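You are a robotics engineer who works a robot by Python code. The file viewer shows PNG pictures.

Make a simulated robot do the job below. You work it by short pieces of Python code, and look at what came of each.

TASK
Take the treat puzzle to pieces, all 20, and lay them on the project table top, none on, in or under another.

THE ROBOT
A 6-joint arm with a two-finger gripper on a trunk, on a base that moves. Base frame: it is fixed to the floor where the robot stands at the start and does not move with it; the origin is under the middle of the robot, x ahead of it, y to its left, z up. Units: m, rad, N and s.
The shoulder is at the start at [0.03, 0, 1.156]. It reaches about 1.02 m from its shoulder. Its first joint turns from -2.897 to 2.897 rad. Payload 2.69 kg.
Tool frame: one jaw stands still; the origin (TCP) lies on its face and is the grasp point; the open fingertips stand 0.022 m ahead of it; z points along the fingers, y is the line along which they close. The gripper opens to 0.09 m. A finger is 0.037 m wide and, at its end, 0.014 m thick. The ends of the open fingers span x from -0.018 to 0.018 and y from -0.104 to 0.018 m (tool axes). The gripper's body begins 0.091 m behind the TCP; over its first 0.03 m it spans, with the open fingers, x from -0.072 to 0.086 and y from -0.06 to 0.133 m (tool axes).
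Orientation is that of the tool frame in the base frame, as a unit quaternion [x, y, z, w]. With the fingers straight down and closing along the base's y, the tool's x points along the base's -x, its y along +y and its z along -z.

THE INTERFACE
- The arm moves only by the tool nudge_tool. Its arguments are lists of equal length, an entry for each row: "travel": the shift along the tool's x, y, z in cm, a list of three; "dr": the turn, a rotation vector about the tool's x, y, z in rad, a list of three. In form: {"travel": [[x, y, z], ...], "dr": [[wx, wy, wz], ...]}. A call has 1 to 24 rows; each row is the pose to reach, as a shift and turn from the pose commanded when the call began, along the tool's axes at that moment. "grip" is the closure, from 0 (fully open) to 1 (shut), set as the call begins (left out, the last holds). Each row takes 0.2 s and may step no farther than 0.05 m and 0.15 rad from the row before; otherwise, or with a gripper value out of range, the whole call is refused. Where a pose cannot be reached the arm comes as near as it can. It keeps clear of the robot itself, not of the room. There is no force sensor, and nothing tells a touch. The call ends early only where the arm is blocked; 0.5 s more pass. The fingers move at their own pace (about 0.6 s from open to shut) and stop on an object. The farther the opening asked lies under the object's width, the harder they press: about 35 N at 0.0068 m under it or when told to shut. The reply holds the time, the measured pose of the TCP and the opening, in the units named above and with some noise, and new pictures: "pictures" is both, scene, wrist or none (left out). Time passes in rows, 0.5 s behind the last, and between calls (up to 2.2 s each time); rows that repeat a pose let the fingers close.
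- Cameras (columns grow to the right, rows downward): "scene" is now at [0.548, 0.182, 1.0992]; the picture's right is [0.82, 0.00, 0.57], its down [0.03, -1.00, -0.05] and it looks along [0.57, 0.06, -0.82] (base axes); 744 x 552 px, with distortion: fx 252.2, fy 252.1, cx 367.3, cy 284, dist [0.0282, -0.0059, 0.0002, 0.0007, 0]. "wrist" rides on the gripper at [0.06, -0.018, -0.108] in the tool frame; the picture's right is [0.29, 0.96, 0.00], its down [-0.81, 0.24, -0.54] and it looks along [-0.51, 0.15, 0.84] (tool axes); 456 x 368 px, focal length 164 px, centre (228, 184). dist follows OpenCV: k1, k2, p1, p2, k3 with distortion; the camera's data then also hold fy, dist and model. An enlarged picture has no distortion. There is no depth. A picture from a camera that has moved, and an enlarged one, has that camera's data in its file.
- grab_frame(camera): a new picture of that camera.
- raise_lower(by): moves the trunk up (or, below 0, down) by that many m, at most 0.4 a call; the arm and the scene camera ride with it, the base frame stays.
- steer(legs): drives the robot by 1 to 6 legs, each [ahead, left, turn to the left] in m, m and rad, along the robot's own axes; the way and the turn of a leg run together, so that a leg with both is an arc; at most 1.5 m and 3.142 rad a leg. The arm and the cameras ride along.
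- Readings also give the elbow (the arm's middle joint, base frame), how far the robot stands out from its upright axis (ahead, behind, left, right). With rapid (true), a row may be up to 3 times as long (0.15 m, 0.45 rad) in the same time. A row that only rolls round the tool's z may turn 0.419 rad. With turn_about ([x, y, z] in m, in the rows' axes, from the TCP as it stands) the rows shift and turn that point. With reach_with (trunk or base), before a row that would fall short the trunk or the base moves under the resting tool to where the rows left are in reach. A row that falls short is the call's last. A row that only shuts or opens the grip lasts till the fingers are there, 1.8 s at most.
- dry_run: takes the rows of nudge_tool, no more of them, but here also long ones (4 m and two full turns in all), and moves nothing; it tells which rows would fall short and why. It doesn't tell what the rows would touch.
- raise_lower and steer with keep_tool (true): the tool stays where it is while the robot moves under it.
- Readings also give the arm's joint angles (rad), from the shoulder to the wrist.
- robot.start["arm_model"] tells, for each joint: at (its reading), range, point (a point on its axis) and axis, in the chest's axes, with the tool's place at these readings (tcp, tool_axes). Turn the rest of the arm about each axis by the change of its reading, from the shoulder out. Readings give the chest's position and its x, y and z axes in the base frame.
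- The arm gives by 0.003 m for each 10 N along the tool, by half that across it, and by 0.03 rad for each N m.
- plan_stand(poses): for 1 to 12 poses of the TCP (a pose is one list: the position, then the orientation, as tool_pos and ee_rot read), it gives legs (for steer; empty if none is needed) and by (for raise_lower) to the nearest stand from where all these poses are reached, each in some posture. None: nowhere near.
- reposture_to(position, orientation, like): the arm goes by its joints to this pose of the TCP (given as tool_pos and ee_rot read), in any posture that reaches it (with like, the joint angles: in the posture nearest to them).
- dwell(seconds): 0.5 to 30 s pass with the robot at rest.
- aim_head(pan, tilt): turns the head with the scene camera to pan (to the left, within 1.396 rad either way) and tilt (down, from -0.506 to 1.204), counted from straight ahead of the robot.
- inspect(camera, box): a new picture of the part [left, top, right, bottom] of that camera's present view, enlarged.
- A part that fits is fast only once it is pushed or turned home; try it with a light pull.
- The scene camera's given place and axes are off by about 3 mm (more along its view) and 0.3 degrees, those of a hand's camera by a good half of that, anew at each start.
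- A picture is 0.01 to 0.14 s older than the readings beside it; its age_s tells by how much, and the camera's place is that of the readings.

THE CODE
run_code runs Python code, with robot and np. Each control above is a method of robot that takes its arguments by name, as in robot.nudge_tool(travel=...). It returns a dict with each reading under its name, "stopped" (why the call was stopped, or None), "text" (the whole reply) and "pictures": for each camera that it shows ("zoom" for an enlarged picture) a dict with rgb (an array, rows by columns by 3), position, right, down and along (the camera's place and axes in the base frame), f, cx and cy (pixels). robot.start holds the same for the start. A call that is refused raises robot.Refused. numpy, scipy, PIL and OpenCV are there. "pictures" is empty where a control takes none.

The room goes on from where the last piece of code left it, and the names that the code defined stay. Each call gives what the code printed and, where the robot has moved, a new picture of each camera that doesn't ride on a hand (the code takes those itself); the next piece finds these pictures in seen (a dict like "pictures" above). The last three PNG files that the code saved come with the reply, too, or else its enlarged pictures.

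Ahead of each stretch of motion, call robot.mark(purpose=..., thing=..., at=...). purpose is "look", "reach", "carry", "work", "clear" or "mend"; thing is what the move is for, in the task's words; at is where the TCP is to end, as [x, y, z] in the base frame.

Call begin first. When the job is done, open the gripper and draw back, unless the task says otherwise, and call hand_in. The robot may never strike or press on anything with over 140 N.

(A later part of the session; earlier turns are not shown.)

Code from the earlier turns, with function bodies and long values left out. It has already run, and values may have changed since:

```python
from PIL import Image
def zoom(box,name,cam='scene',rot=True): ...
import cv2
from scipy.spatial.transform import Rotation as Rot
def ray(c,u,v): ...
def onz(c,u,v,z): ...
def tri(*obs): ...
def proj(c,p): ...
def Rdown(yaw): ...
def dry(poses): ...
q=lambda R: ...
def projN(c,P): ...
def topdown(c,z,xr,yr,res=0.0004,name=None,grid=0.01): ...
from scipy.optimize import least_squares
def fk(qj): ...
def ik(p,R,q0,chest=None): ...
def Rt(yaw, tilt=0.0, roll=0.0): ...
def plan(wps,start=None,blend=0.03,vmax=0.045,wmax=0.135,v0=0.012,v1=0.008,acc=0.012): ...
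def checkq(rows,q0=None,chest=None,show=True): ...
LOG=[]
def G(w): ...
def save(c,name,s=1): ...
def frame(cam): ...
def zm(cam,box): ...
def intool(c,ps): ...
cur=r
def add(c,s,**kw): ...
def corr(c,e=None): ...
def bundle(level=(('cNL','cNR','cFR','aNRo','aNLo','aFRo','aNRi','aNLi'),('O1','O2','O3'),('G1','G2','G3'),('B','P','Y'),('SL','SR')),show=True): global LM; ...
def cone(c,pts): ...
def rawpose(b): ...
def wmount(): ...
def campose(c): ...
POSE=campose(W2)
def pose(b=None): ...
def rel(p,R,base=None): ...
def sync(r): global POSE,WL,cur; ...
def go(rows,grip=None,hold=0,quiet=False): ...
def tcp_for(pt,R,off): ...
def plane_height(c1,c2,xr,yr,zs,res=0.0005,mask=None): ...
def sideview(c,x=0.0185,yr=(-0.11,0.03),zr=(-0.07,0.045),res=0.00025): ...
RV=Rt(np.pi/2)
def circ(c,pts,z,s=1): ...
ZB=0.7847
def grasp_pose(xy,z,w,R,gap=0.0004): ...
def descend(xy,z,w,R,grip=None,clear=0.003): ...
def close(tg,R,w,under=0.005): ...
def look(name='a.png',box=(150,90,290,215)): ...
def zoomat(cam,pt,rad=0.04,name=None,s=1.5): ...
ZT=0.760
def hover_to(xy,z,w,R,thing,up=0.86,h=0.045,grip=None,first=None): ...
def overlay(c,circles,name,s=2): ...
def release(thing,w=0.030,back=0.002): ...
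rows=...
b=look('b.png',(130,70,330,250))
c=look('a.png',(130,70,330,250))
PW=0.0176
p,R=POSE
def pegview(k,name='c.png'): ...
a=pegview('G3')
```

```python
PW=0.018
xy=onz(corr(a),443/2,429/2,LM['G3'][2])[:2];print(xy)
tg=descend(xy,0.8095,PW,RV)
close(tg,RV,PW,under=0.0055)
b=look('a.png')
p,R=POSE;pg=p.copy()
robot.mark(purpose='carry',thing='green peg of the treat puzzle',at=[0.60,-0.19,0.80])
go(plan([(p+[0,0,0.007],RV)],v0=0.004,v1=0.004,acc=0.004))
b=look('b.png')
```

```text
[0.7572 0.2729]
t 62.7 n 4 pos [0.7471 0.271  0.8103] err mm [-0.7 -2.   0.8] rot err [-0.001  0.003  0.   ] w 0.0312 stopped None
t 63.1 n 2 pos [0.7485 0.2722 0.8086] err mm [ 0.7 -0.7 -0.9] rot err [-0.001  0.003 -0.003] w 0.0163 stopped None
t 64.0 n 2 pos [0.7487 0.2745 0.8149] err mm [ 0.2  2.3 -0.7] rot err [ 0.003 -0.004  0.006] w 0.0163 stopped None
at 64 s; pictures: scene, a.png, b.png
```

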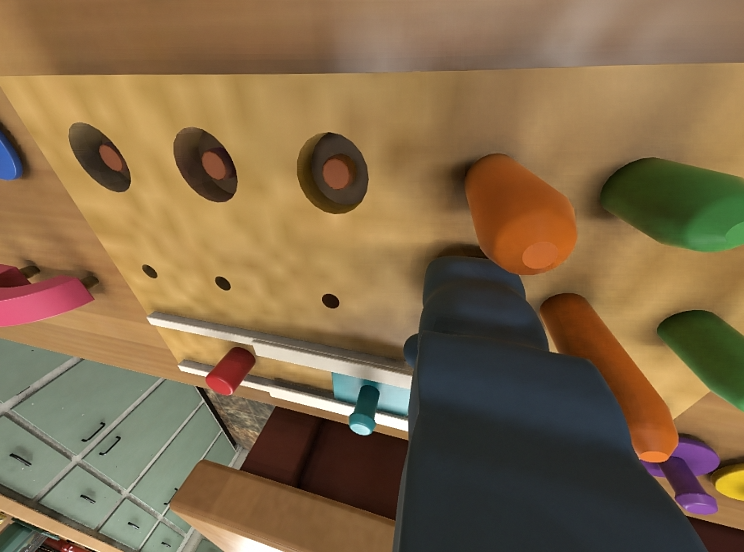

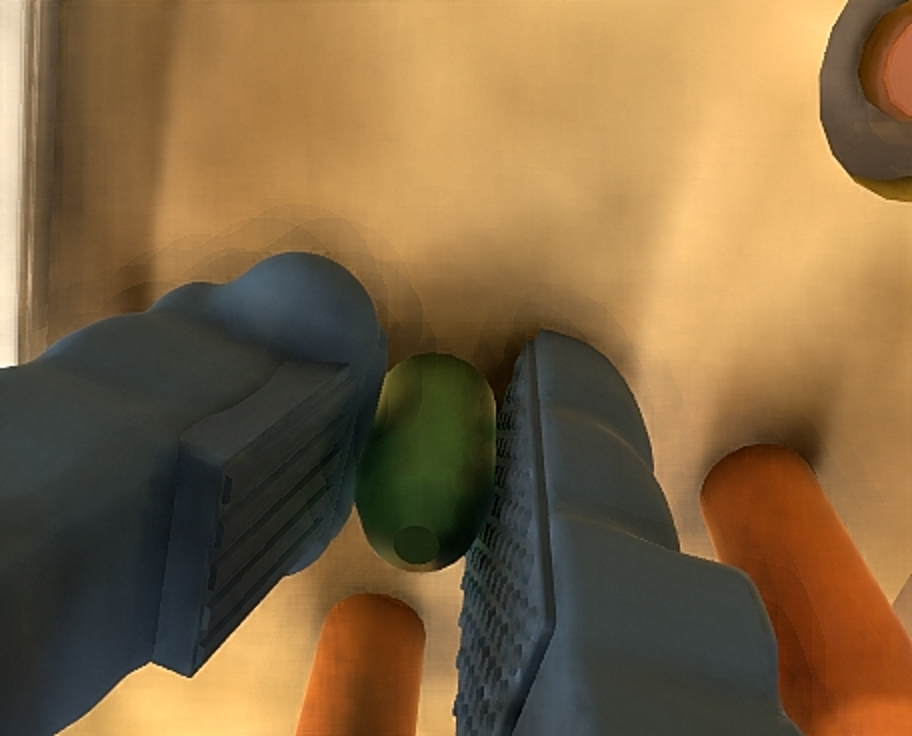

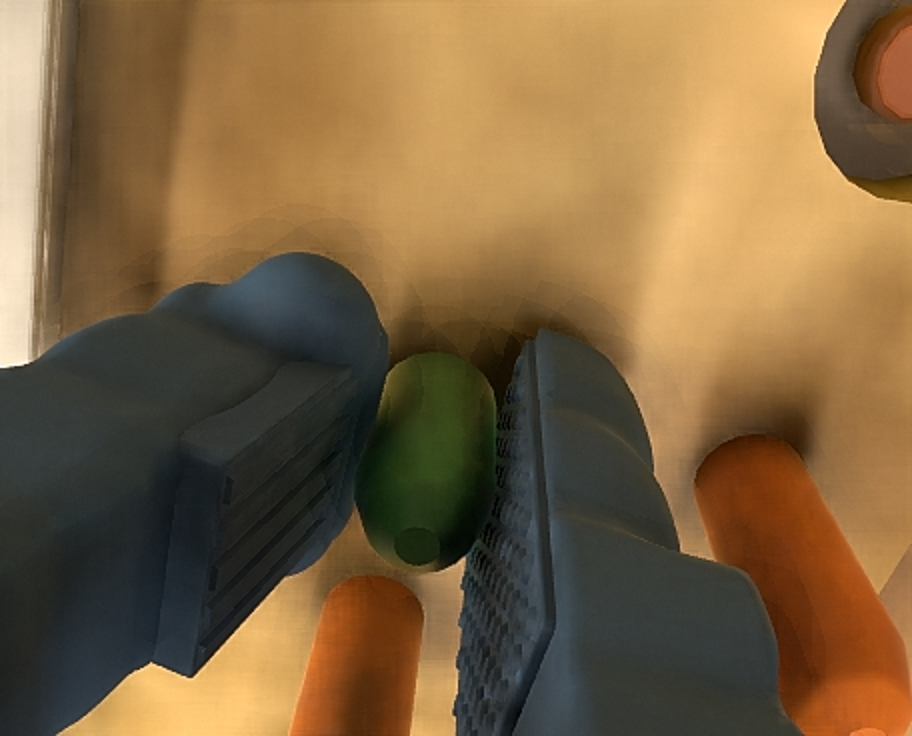

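```python
p,R=POSE
go(plan([(p+[0,0,0.012],RV,0.01),([p[0],p[1],0.865],RV)],blend=0.004,v0=0.006,v1=0.012))
b=look('a.png',(170,110,260,200))
s=zm('scene',[380,200,540,300]);save(s,'c.png',1.5)
```

```text
t 65.1 n 4 pos [0.7499 0.2756 0.8664] err mm [1.1 1.1 1.4] rot err [ 0.001 -0.004 -0.003] w 0.0163 stopped None
at 65 s; pictures: scene, a.png, c.png
```

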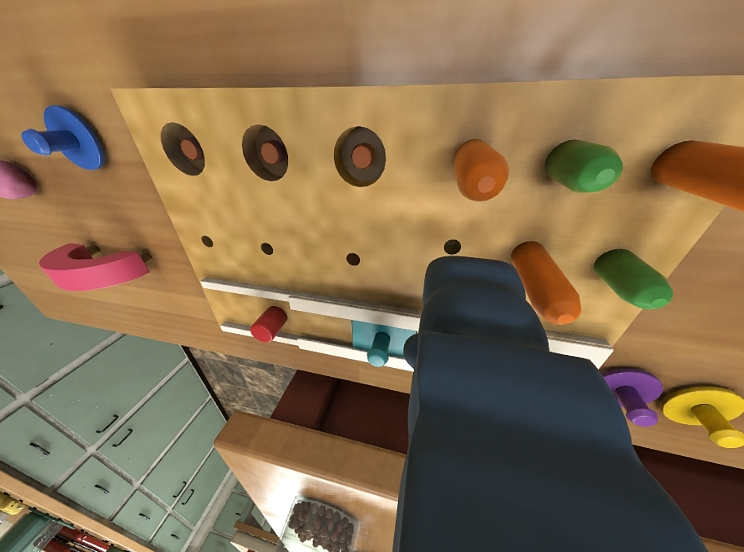

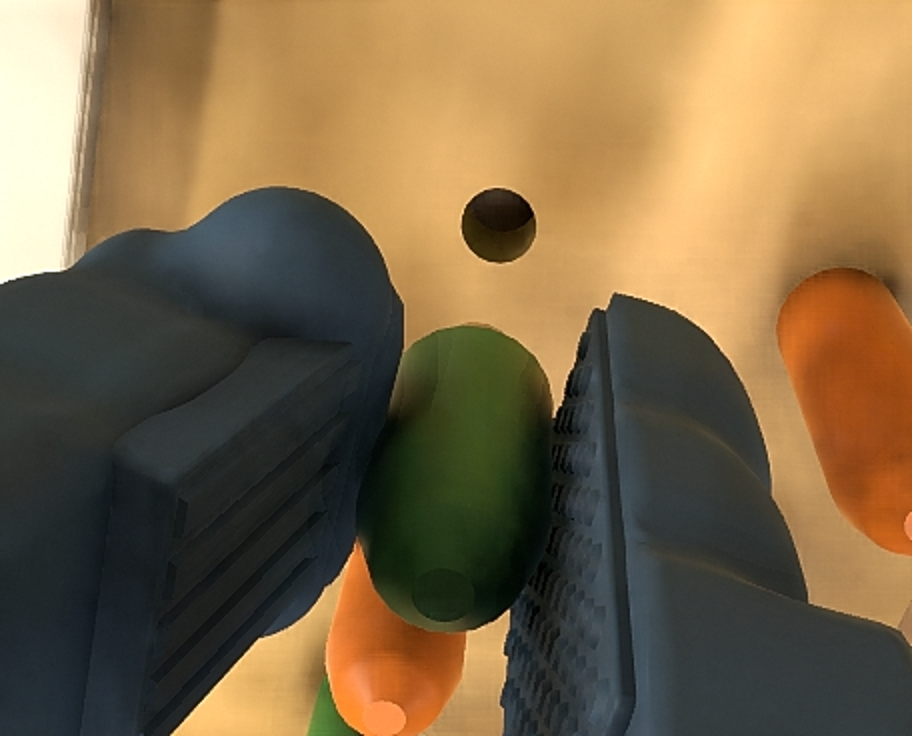

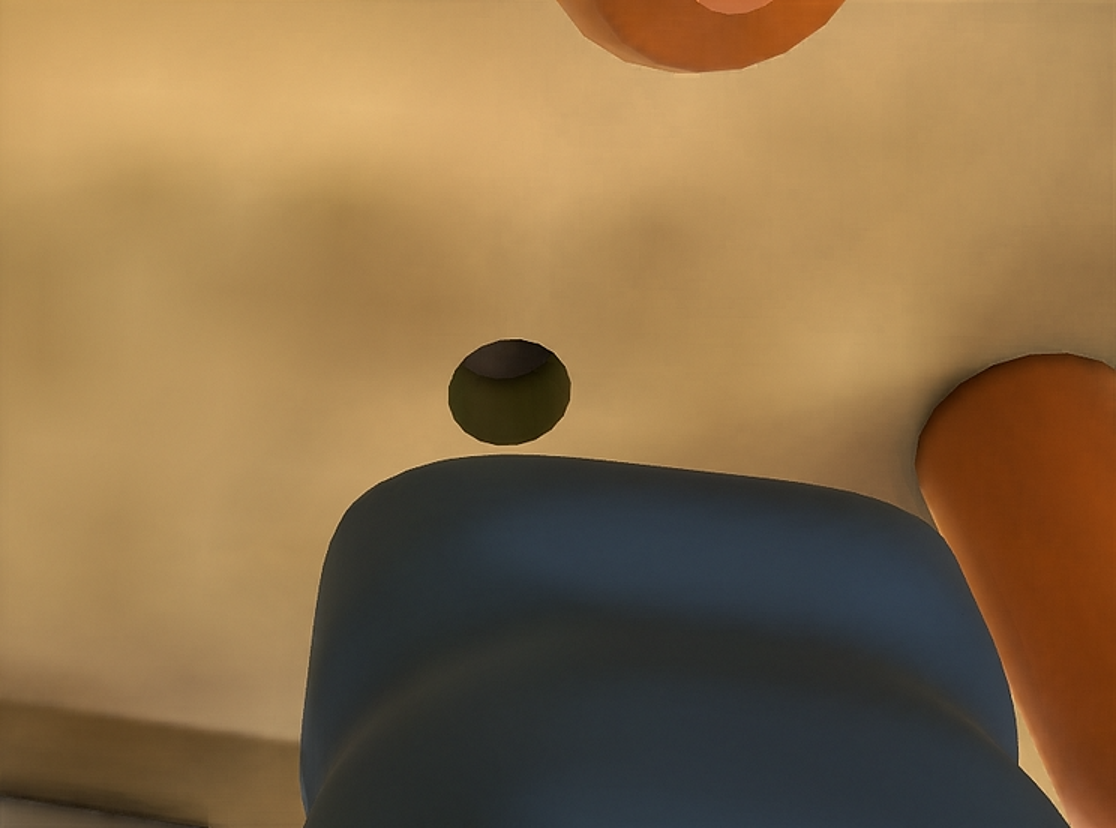

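```python
def place(xy,z,R,zc,lift=False,blend=0.04):
    p,R0=POSE
    w=[(p+[0,0,0.014],R0,0.008),([p[0],p[1],zc],R0)] if lift else []
    w+=[([xy[0],xy[1],zc],R),([xy[0],xy[1],z+0.012],R),([xy[0],xy[1],z],R,0.007)]
    rows=plan(w,blend=([0.004,0.02] if lift else [])+[blend,0.005],v0=0.005 if lift else 0.015,v1=0.003)
    robot_q=checkq(rows,show=False)
    return go(rows)
robot.mark(purpose='carry',thing='green peg of the treat puzzle',at=[0.60,-0.195,0.7975])
place((0.60,-0.195),0.7972,RV,0.866)
a=look('a.png')
release('green peg of the treat puzzle',w=0.030,back=0.0035)
b=look('b.png')
```

```text
t 69.3 n 16 pos [ 0.6005 -0.1956  0.7983] err mm [ 0.5 -0.6  1.1] rot err [-0.006 -0.001 -0.003] w 0.0163 stopped None
t 70.5 n 2 pos [ 0.5978 -0.1963  0.7987] err mm [ 0.7 -0.7  0.3] rot err [0.002 0.001 0.007] w 0.0295 stopped None
at 70 s; pictures: scene, a.png, b.png
```

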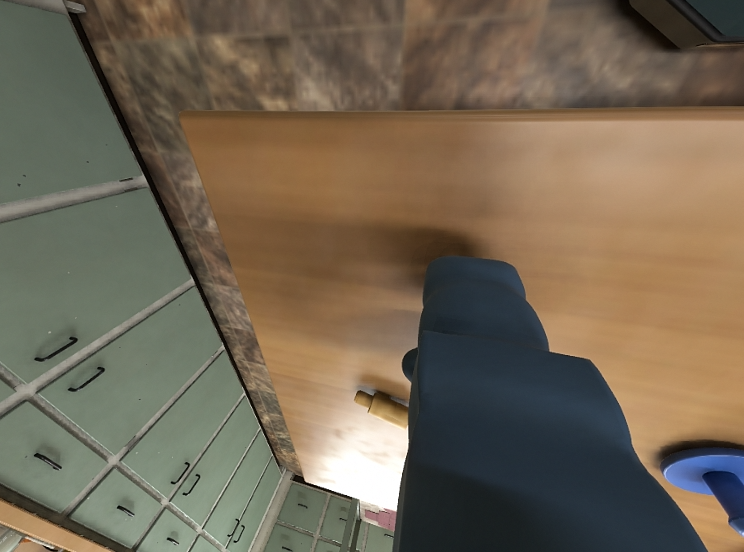

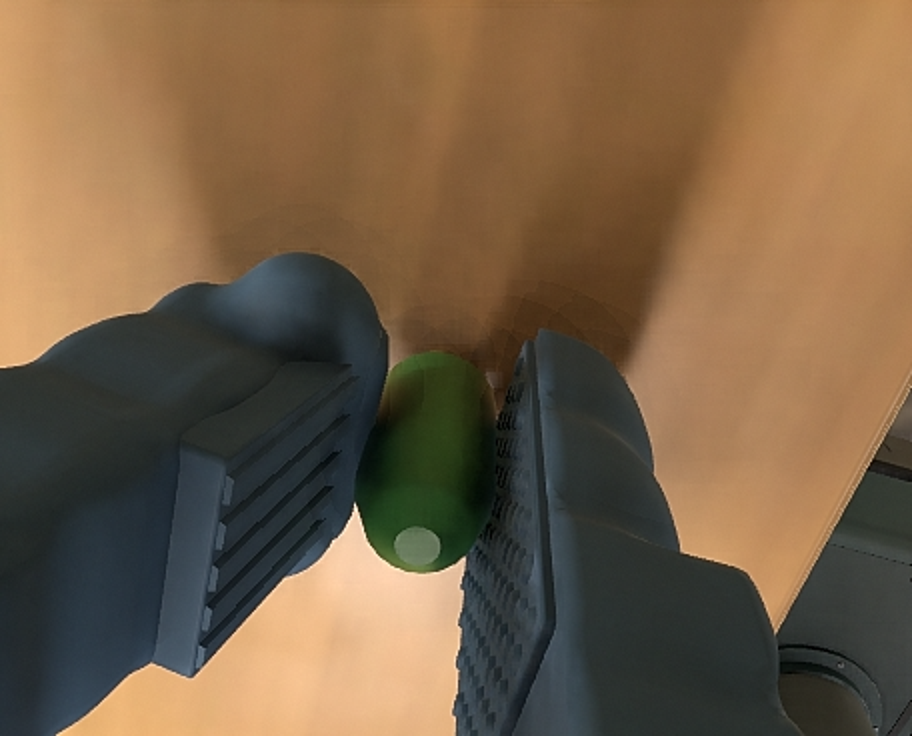

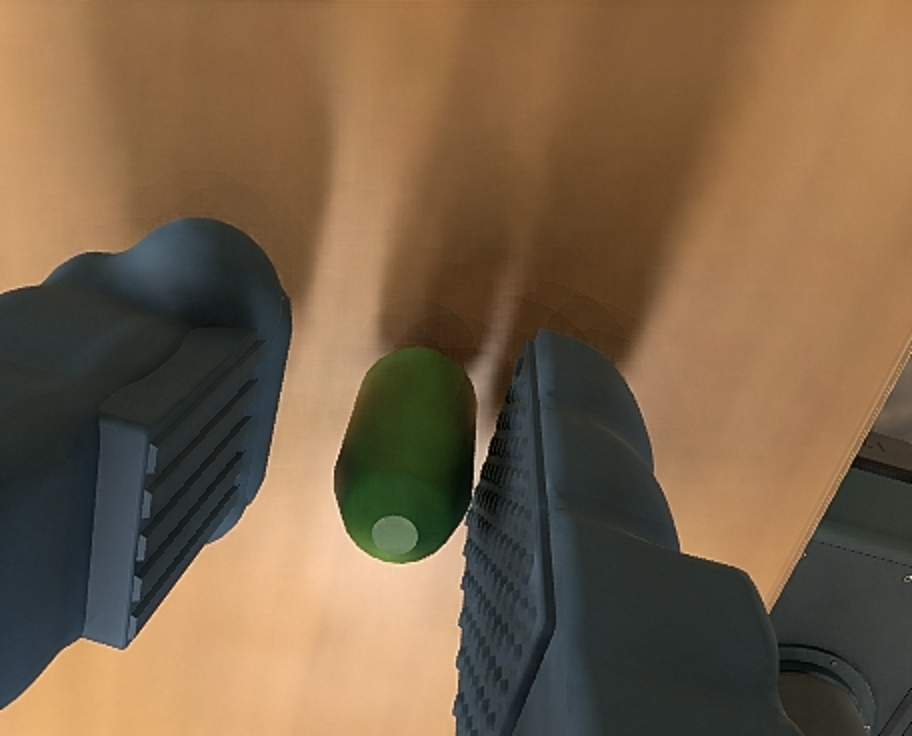

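```python
hover_to(LM['O2'][:2],0.820,PW,RV,'orange peg of the treat puzzle',up=0.89,h=0.055)
a=pegview('O2')
```

```text
t 74.6 n 16 pos [0.6921 0.2727 0.8756] err mm [-0.9  0.1  0.6] rot err [-0.002  0.002  0.003] w 0.0295 stopped None
centre px 482 211
centre px 441 438
at 75 s; pictures: scene, c.png
```

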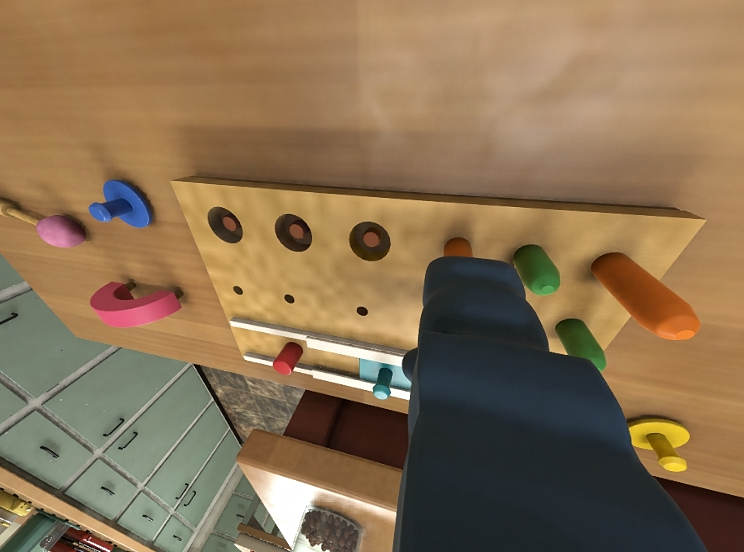

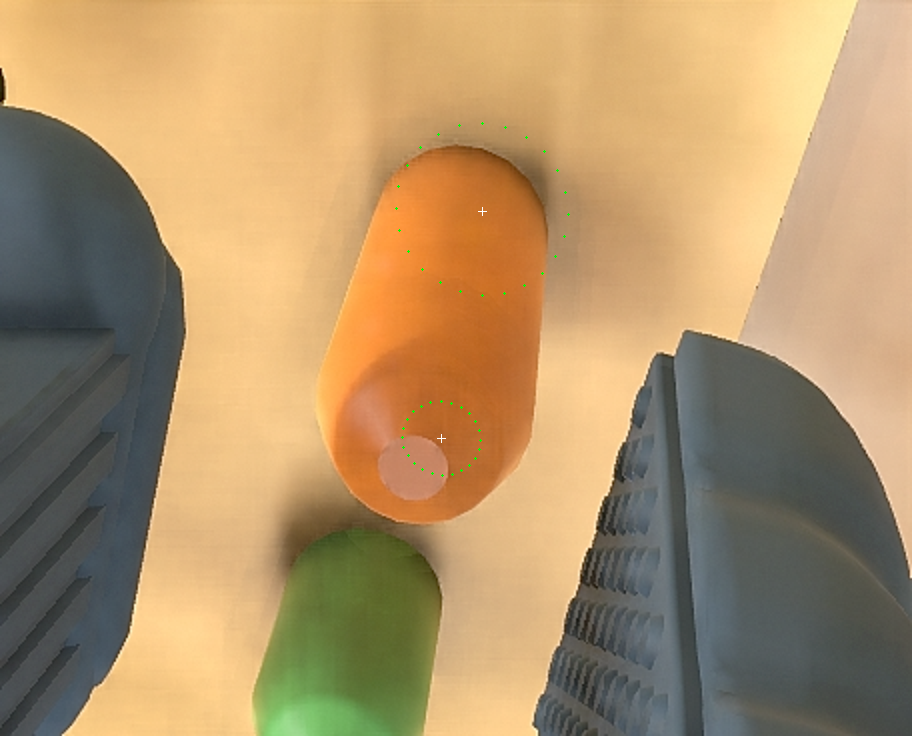

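```python
RAW=POSE
def fixcam(c):
    Rd=POSE[1]@RAW[1].T
    c['position']=POSE[0]+Rd@(np.array(c['position'])-RAW[0])
    for k in ('right','down','along'): c[k]=Rd@np.array(c[k])
    c['tool']=POSE;return c
def frame(cam):
    c=dict(robot.grab_frame(camera=cam)['pictures'][cam]);c['cam']=cam;return fixcam(c)
def zm(cam,box):
    c=dict(robot.inspect(camera=cam,box=[int(round(b)) for b in box])['pictures']['zoom']);c['cam']=cam;return fixcam(c)
def sync(r,pred=None,k=0.25):
    global cur,POSE,RAW
    cur=r;LOG.append({a:v for a,v in r.items() if a!='pictures'})
    w=r['pictures'].get('wrist') or robot.grab_frame(camera='wrist')['pictures']['wrist']
    RAW=campose(w)
    if pred is None: POSE=RAW;return
    e=RAW[0]-pred[0];rv=Rot.from_matrix(RAW[1]@pred[1].T).as_rotvec()
    if r['stopped'] or np.linalg.norm(e)>0.007 or np.linalg.norm(rv)>0.03: k=1;print('LARGE ERROR')
    POSE=(pred[0]+k*e,Rot.from_rotvec(k*rv).as_matrix()@pred[1])
def go(rows,grip=None,k=0.25,**kw):
    assert len(rows)<=24,len(rows)
    T=[rel(p,R) for p,R in rows]
    if grip is not None: kw['grip']=float(grip)
    r=robot.nudge_tool(travel=[t[0] for t in T],dr=[t[1] for t in T],pictures='wrist',**kw)
    sync(r,(np.array(rows[-1][0],float),rows[-1][1]),k);p,R=RAW
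    print('t',r['time_s'],'n',len(rows),'pos',p,'err mm',((p-rows[-1][0])*1000).round(1),'rot',Rot.from_matrix(R@rows[-1][1].T).as_rotvec().round(3),'w',r['grip_width'],'stopped',r['stopped'])
    return r
def close(w,under=0.0055): go([POSE]*2,grip=G(max(0,w-under)),k=0.1)
def descend(xy,z,w,R,grip=None,clear=0.003):
    tg=grasp_pose(xy,z,w,R)
    go(plan([(tg+R[:,1]*clear-R[:,2]*0.010,R),(tg,R)],blend=0.005,v1=0.004,acc=0.008),grip=grip,k=0.1)
def peg(a,px,key,zg,dest,name,zc=0.872):
    xy=onz(corr(a),px[0]/2,px[1]/2,LM[key][2])[:2];print(xy,(xy-LM[key][:2])*1000)
    descend(xy,zg,PW,RV);close(PW);look('a.png')
    assert 0.0145<cur['grip_width']<0.0185
    z=ZT+(POSE[0][2]-ZB)+0.0127
    robot.mark(purpose='carry',thing=name,at=[dest[0],dest[1],z])
    place(dest,z,RV,zc,lift=True)
    release(name,w=0.030,back=0.0035);look('b.png',(150,90,290,240))
peg(a,(413,468),'O2',0.820,(0.60,-0.148),'orange peg of the treat puzzle')
```

```text
[0.7068 0.2757] [1.4718 3.0062]
t 75.9 n 4 pos [0.6974 0.2758 0.8184] err mm [-0.   0.2 -1.6] rot [ 0.    -0.001 -0.006] w 0.0295 stopped None
t 76.6 n 2 pos [0.6977 0.275  0.8176] err mm [ 0.3 -0.6 -2.2] rot [-0.     0.002 -0.008] w 0.0164 stopped None
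LARGE ERROR
t 80.2 n 17 pos [ 0.6007 -0.153   0.8207] err mm [ 0.7 -5.  13. ] rot [-0.001 -0.016 -0.003] w 0.0173 stopped None
t 81.4 n 2 pos [ 0.5954 -0.1526  0.8211] err mm [-1.8  0.5  0.5] rot [-0.002 -0.015  0.003] w 0.027 stopped None
at 81 s; pictures: scene, a.png, b.png
```

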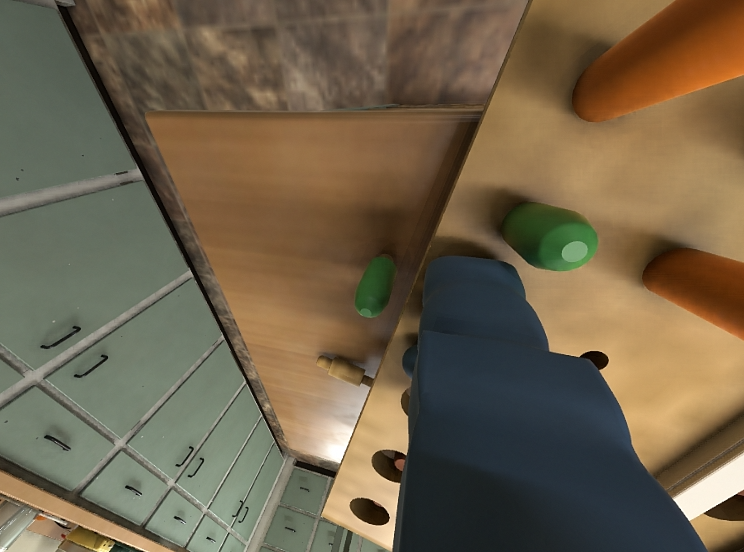

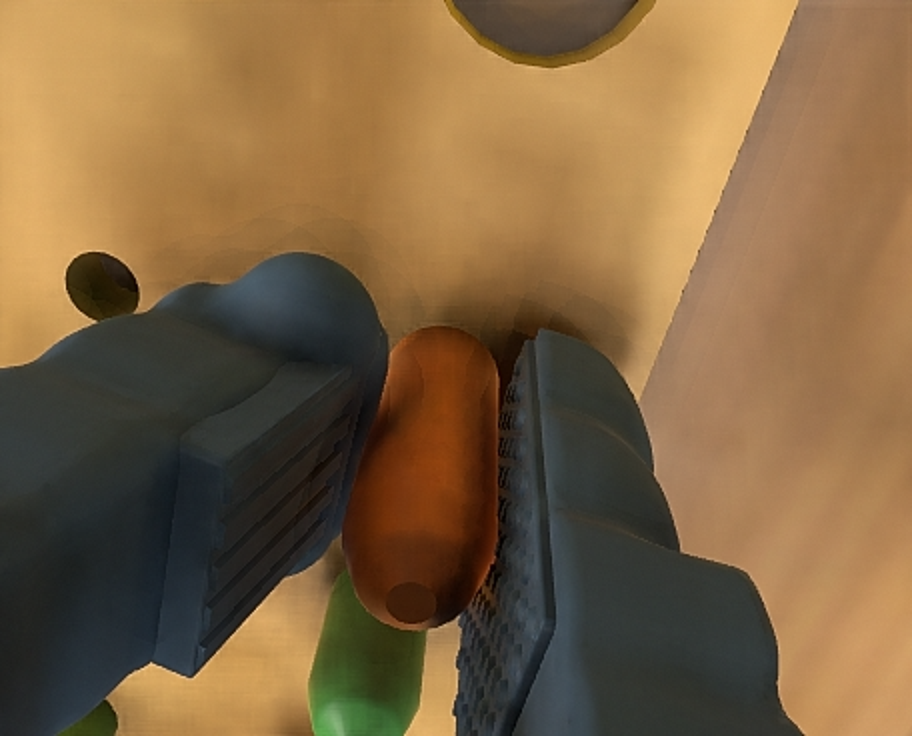

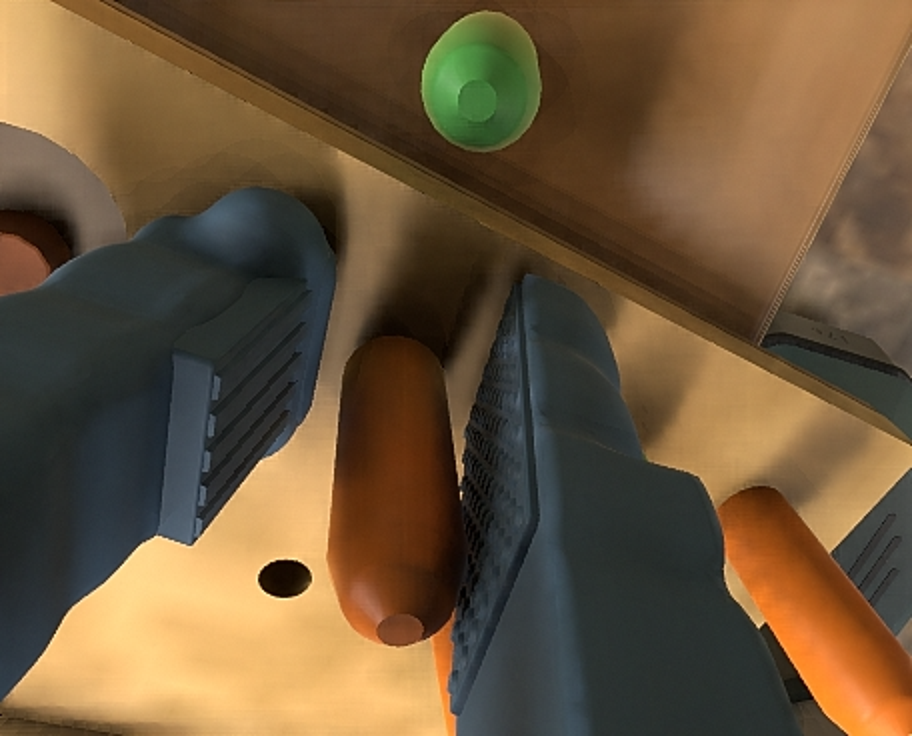

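```python
print(cur['text'])
W=frame('wrist');S=frame('scene');save(W,'w.png',2.5)
sA=zm('scene',[300,330,450,552]);save(sA,'a.png',1.5)
sB=zm('scene',[400,0,744,280]);save(sB,'b.png',1.5)
```

```text
time_s: 81.4
tool_pos: [0.594, -0.1535, 0.8204]
ee_rot: [0.707, -0.707, 0.013, -0.01]
grip_width: 0.027
joint angles: [0.853, 0.958, 0.0, 1.634, 0.04, 0.529, -2.457]
elbow: [0.4352, 0.0207, 1.3576]
joints allow a turn about the tool's z of: [5.411, -0.524]
trunk travel left (down, up): [-0.225, 0.315]
robot x, y, heading: [0.1752, 0.2868, -0.0]
stands out: [0.478, 0.27, 0.27, 0.529]
chest position: [0.1738, 0.2873, 1.1561]
chest axes: [[1.0, 0.0025, 0.0002], [-0.0025, 1.0, 0.0006], [-0.0002, -0.0006, 1.0]]
head pan, tilt: [0.251, 0.599]
at 81 s; pictures: w.png, a.png, b.png
```

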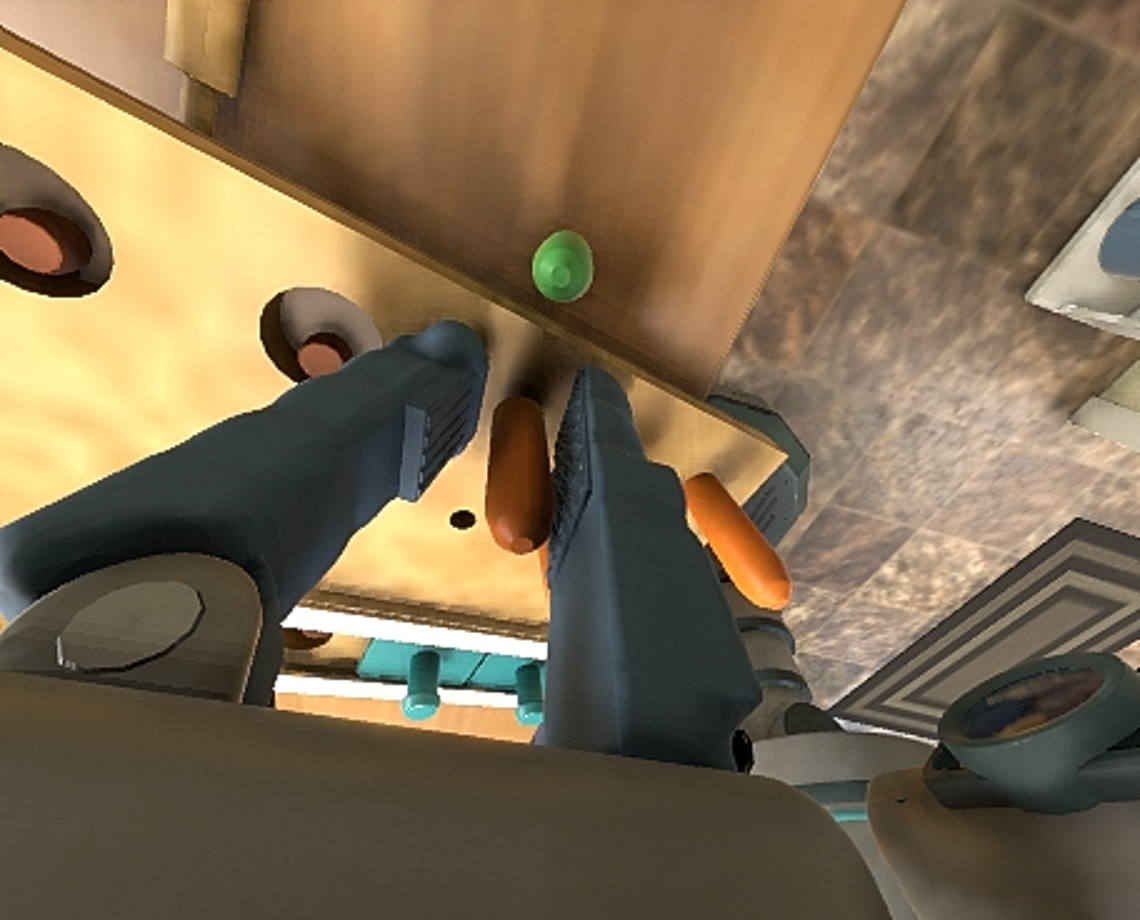

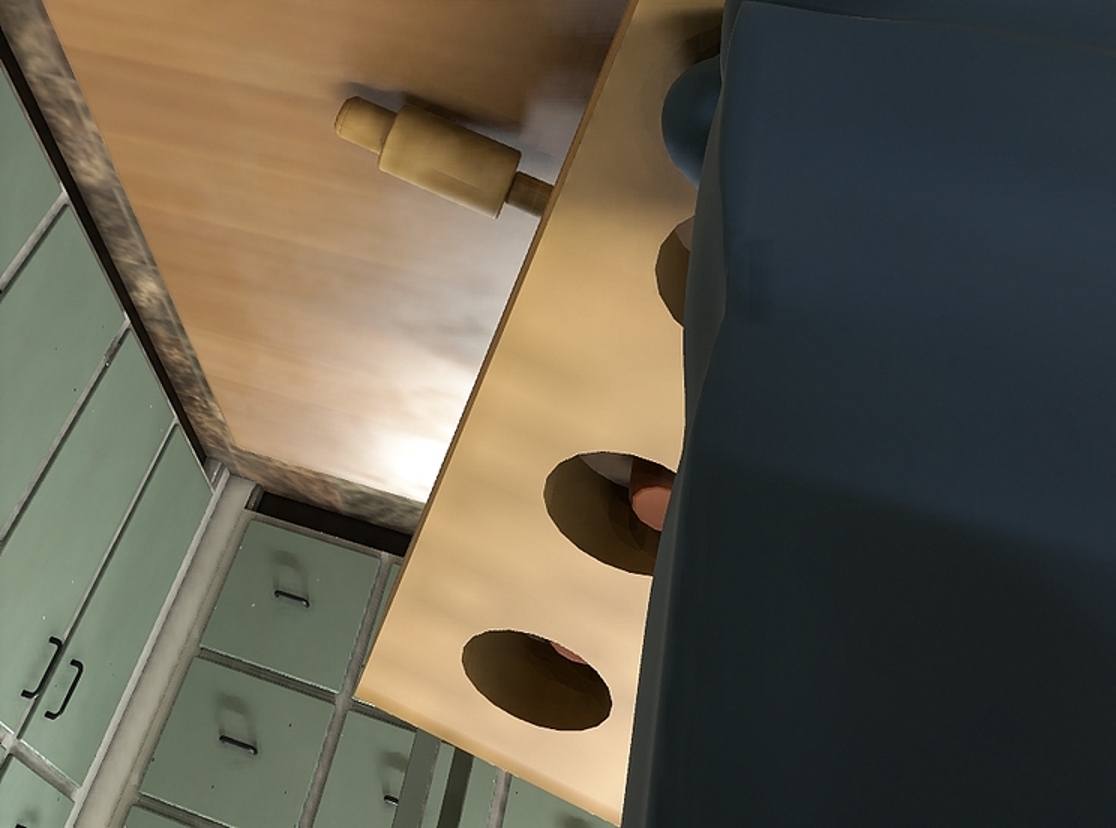

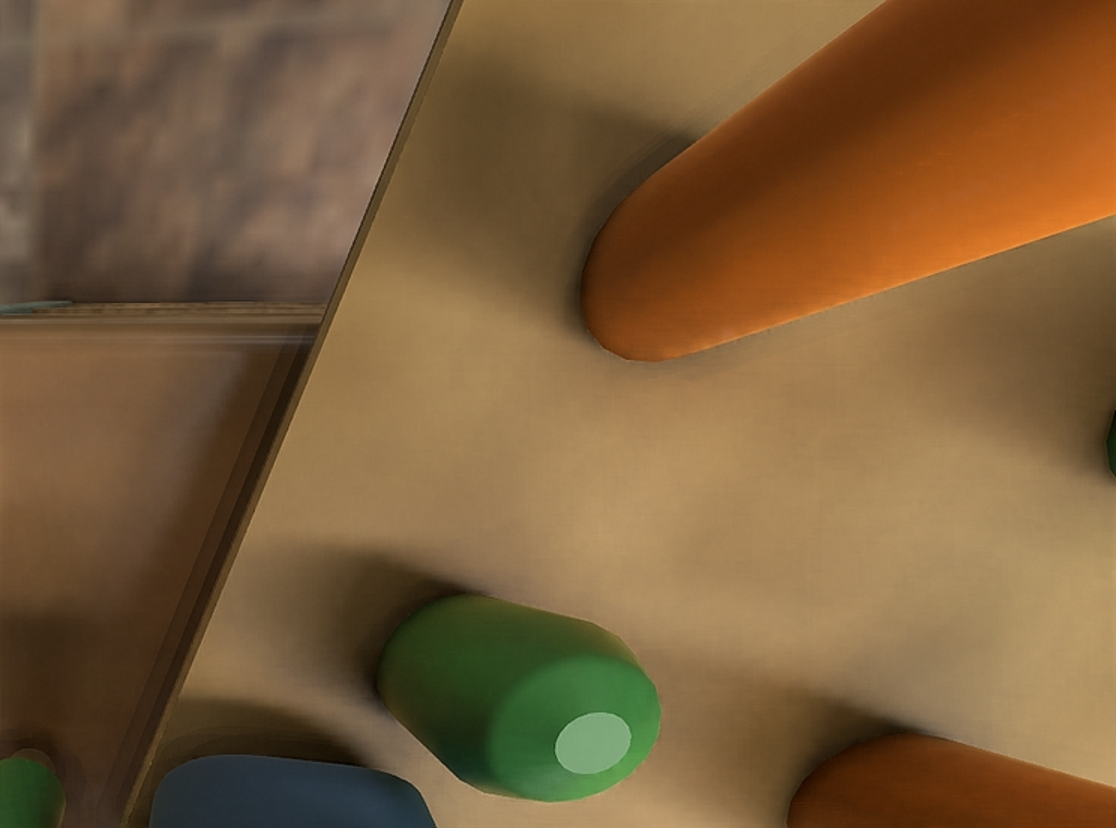

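```python
B0={k:np.array(v) for k,v in LM.items()}
B0['cFL']=B0['cNL']+B0['cFR']-B0['cNR']
for k in ('G1','G2','G3','O1','O2','O3'): B0['h'+k]=np.r_[B0[k][:2],ZB]
B0['wB']=np.array([0.7085,0.0868,ZB]);B0['wP']=np.array([0.7080,0.1492,ZB]);B0['wY']=np.array([0.7076,0.2116,ZB])
BC=(B0['cNL']+B0['cFR'])/2
def fitboard(obs,x0):
    def f(x):
        R=Rot.from_rotvec(x[3:]).as_matrix()
        return np.concatenate([proj(corr(c),x[:3]+R@(B0[k]-BC))-np.array(uv)/s for c,s,k,uv in obs])
    s=least_squares(f,x0,loss='soft_l1',f_scale=2);print('res',f(s.x).reshape(-1,2).round(1).tolist())
    return s.x[:3],Rot.from_rotvec(s.x[3:]).as_matrix()
obs=[(W,2.5,'cNL',(788,457)),(W,2.5,'hG3',(462,520)),(W,2.5,'O2',(523,545)),(sA,1.5,'cNR',(356,695)),(sA,1.5,'wB',(537,680)),(sB,1.5,'G1',(592,743)),(S,1,'hG3',(594,360)),(W,2.5,'wY',(320,337))]
bt,bR=fitboard(obs,[0.66,-0.07,0.81,0,0,1.5])
def BP(p): return bt+bR@(np.array(B0[p] if isinstance(p,str) else p)-BC)
print(bt,bR,'tilt deg',np.degrees(np.arccos(bR[2,2])),'yaw',np.degrees(np.arctan2(bR[1,0],bR[0,0])))
for k in ('cNL','cNR','cFL','cFR'): print(k,BP(k),'bottom',BP(B0[k]-[0,0,0.0245]))
for k in ('O2','hO2','G1','O1','O3','G2','Rd'): print(k,BP(k),POSE[1].T@(BP(k)-POSE[0]))
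def under(x,y):
    n=bR[:,2];q0=bt-n*0.0245;return q0[2]-(n[0]*(x-q0[0])+n[1]*(y-q0[1]))/n[2]
for nm,(x,y) in dict(blue=(0.708,-0.037),ball=(0.742,-0.137),arch=(0.818,-0.07),edgeA=(0.535,-0.17),edgeB=(0.535,0.03),com=bt[:2]).items(): print(nm,under(x,y))
print('collar',onz(corr(sA),450/1.5,160/1.5,0.768),onz(corr(sA),340/1.5,120/1.5,0.767),onz(corr(W),205/2.5,85/2.5,0.77))
print('green peg',tri((corr(W),561/2.5,277/2.5),(corr(S),366,313)))
```

```text
res [[-0.1, -1.1], [0.6, -0.8], [8.1, -2.8], [0.0, 0.3], [0.2, -0.2], [0.3, 0.7], [-1.2, 1.0], [3.6, 2.6]]
[ 0.6813 -0.086   0.8146] [[ 0.2317 -0.9497 -0.2106]
 [ 0.9713  0.2378 -0.0036]
 [ 0.0535 -0.2037  0.9776]] tilt deg 12.156399822152343 yaw 76.5805340647253
cNL [ 0.4959 -0.1488  0.7744] bottom [ 0.501  -0.1487  0.7505]
cNR [ 0.8195 -0.2277  0.8438] bottom [ 0.8246 -0.2276  0.8198]
cFL [0.5431 0.0556 0.7854] bottom [0.5483 0.0557 0.7614]
cFR [ 0.8667 -0.0232  0.8548] bottom [ 0.8718 -0.0232  0.8308]
O2 [ 0.6003 -0.1459  0.8584] [-0.007  -0.0043 -0.0376]
hO2 [ 0.613  -0.1456  0.7997] [-0.0073 -0.0158  0.0213]
G1 [ 0.5629 -0.1355  0.8278] [-0.0173  0.0337 -0.0077]
O1 [ 0.5164 -0.1253  0.8403] [-0.0274  0.08   -0.0211]
O3 [ 0.5704 -0.085   0.8522] [-0.0679  0.0259 -0.0321]
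G2 [ 0.5327 -0.0748  0.8216] [-0.078   0.0642 -0.0022]
Rd [ 0.7776 -0.0427  0.8633] [-0.1106 -0.1814 -0.0392]
blue 0.7954543219075532
ball 0.8024088906147226
arch 0.8190245413339499
edgeA 0.7577037291369813
edgeB 0.7584404147557066
com 0.7895177799940327
collar [ 0.724  -0.2247  0.768 ] [ 0.7193 -0.252   0.767 ] [ 0.7269 -0.2083  0.77  ]
green peg (array([ 0.6116, -0.1948,  0.8107]), [0.0004, 0.0004])
at 81 s; pictures: none, as the robot has not moved
```

```python
def drawB(c,circles,name,s=2,gam=0.7):
    im=np.array(Image.fromarray(c['rgb']).resize((int(c['rgb'].shape[1]*s),int(c['rgb'].shape[0]*s)),Image.BICUBIC))
    im=(255*(im/255.)**gam).astype(np.uint8)
    for (x,y,z,r) in circles:
        t=np.linspace(0,2*np.pi,24,endpoint=False);P=np.array([BP(q_) for q_ in np.stack([x+r*np.cos(t),y+r*np.sin(t),z+0*t],-1)])
        for u,v in projN(corr(c),P)*s: cv2.circle(im,(int(round(u)),int(round(v))),1,(0,255,0),-1)
    Image.fromarray(im).save(name)
def onboard(c,u,v,h=0.0):
    o,d=ray(corr(c),u,v);n=bR[:,2];P=o+d*((bt+n*h-o)@n)/(d@n);return bR.T@(P-bt)+BC
obs=[o for o in obs if o[2] not in('O2','wY')];bt,bR=fitboard(obs,np.r_[bt,Rot.from_matrix(bR).as_rotvec()]);print(bt,np.degrees(np.arccos(bR[2,2])))
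a=zm('wrist',[170,145,262,235]);x,y,z=B0['O2'];drawB(a,[(x,y,ZB,0.009),(x,y,z,0.003),(x,y,z-0.01,0.009)],'a.png',2.5)
b=zm('wrist',[100,225,230,300]);save(b,'b.png',2.5)
c=zm('wrist',[0,0,160,160]);drawB(c,[(*B0[k][:2],zz,0.016) for k in('wP','wY') for zz in (ZB,ZB-0.016)],'c.png',2.5)
print('O2 top in board',onboard(W,523/2.5,545/2.5,0.06),B0['O2'])
print('SR',onboard(W,421/2.5,711/2.5,0.031),'yellow treat',onboard(W,321/2.5,355/2.5,-0.007),'purple treat',onboard(W,30/2.5,242/2.5,-0.007))
```

```text
res [[0.1, -1.0], [0.7, -0.6], [0.1, -0.1], [0.1, -0.0], [0.2, -0.2], [-0.6, 1.3]]
[ 0.6811 -0.086   0.815 ] 12.188745414733086
O2 top in board [0.7092 0.269  0.8446] [0.7053 0.2726 0.8447]
SR [0.8462 0.2899 0.8156] yellow treat [0.7155 0.2093 0.7776] purple treat [0.7158 0.1451 0.7776]
at 81 s; pictures: a.png, b.png, c.png
```

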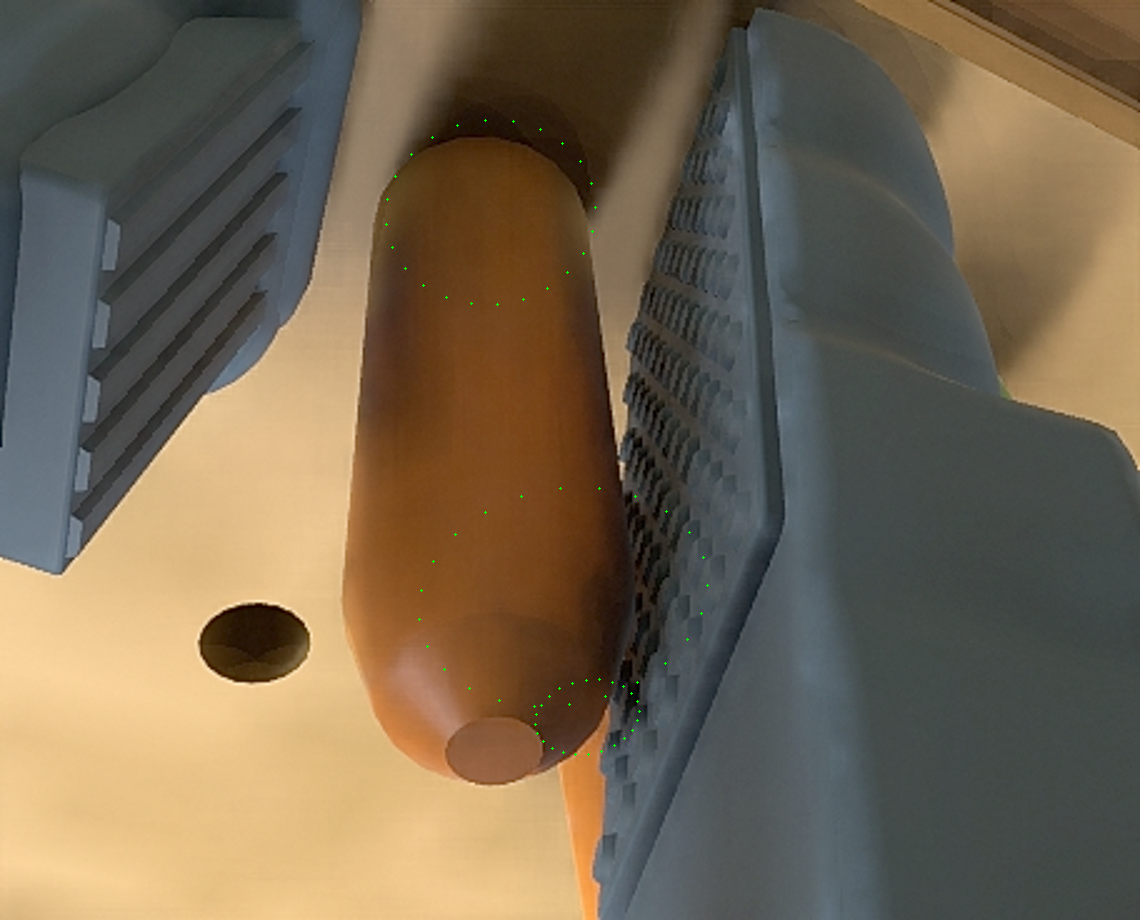

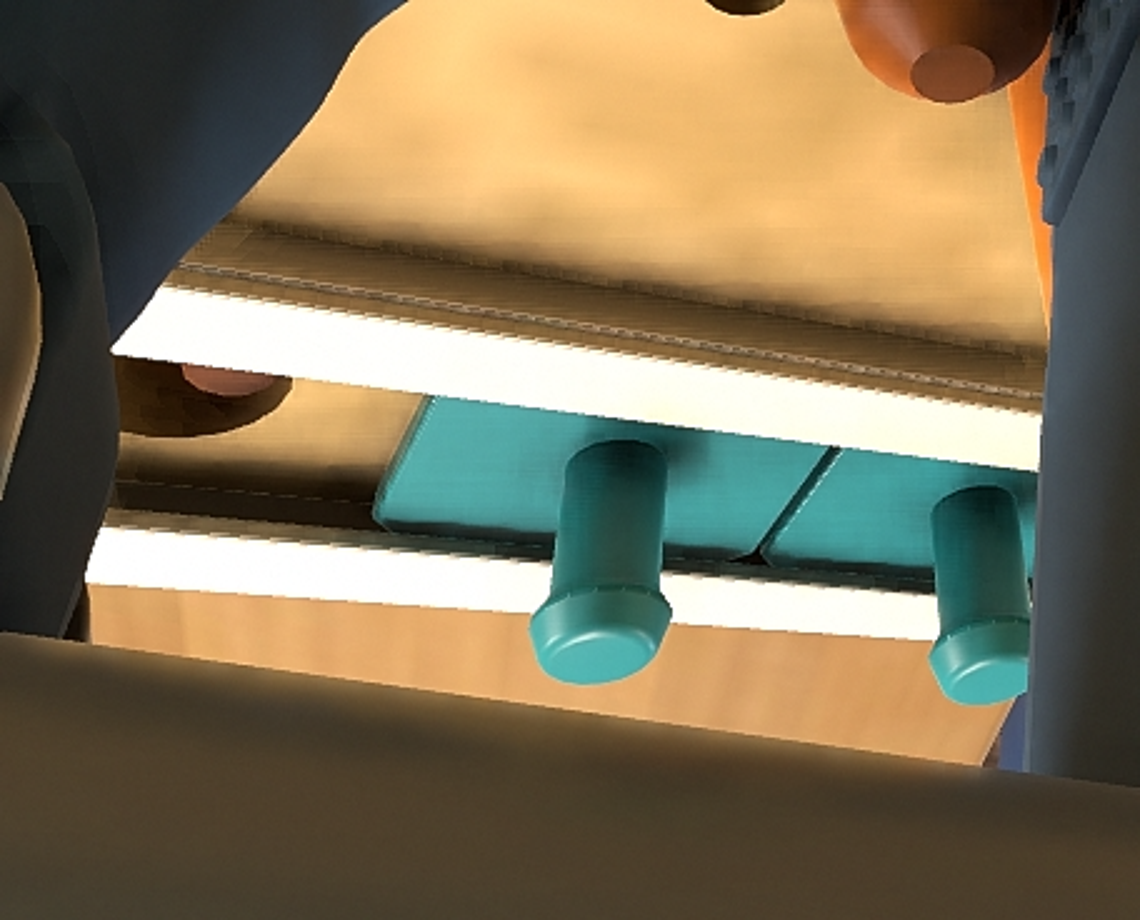

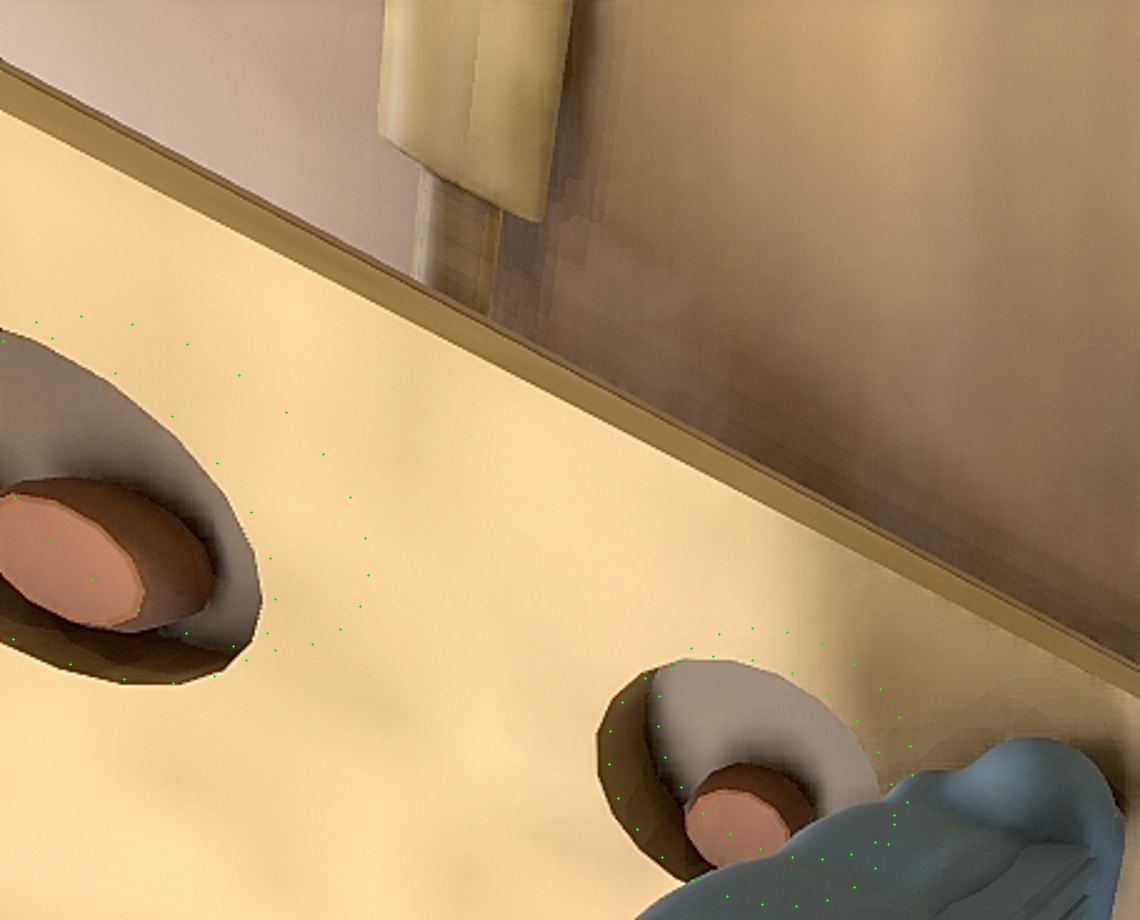

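```python
POSE=(np.array([0.5965,-0.148,0.8077]),RV)   # the pose last commanded
robot.mark(purpose='mend',thing='board of the treat puzzle, dragged along by the stuck peg',at=[0.5935,-0.149,0.828])
go([(np.array([0.596,-0.149,z_]),RV) for z_ in (0.812,0.816,0.820)]+[(np.array([0.595,-0.149,0.824]),RV),(np.array([0.5935,-0.149,0.828]),RV),(np.array([0.5935,-0.149,0.828]),RV)],k=0.5)
W=frame('wrist');S=frame('scene');save(W,'w.png',2.5)
sA=zm('scene',[300,330,450,552]);save(sA,'a.png',1.5)
sB=zm('scene',[400,100,744,380]);save(sB,'b.png',1.5)
for c,s in ((W,2.5),(sA,1.5),(sB,1.5)):
    print({k:(proj(corr(c),BP(k))*s).round(0).tolist() for k in ('cNL','cNR','hG3','G1','O2','wB') if np.all(proj(corr(c),BP(k))>0) and np.all(proj(corr(c),BP(k))<c['rgb'].shape[1::-1])})
```

```text
t 82.7 n 6 pos [ 0.593  -0.1514  0.8292] err mm [-0.5 -2.4  1.2] rot [-0.004 -0.005 -0.001] w 0.03 stopped None
{'cNL': [774.0, 437.0], 'hG3': [459.0, 500.0], 'G1': [644.0, 497.0], 'O2': [537.0, 506.0]}
{'cNR': [353.0, 670.0], 'O2': [992.0, 291.0], 'wB': [530.0, 650.0]}
{'hG3': [603.0, 742.0], 'G1': [526.0, 433.0]}
at 83 s; pictures: scene, w.png, a.png, b.png
```

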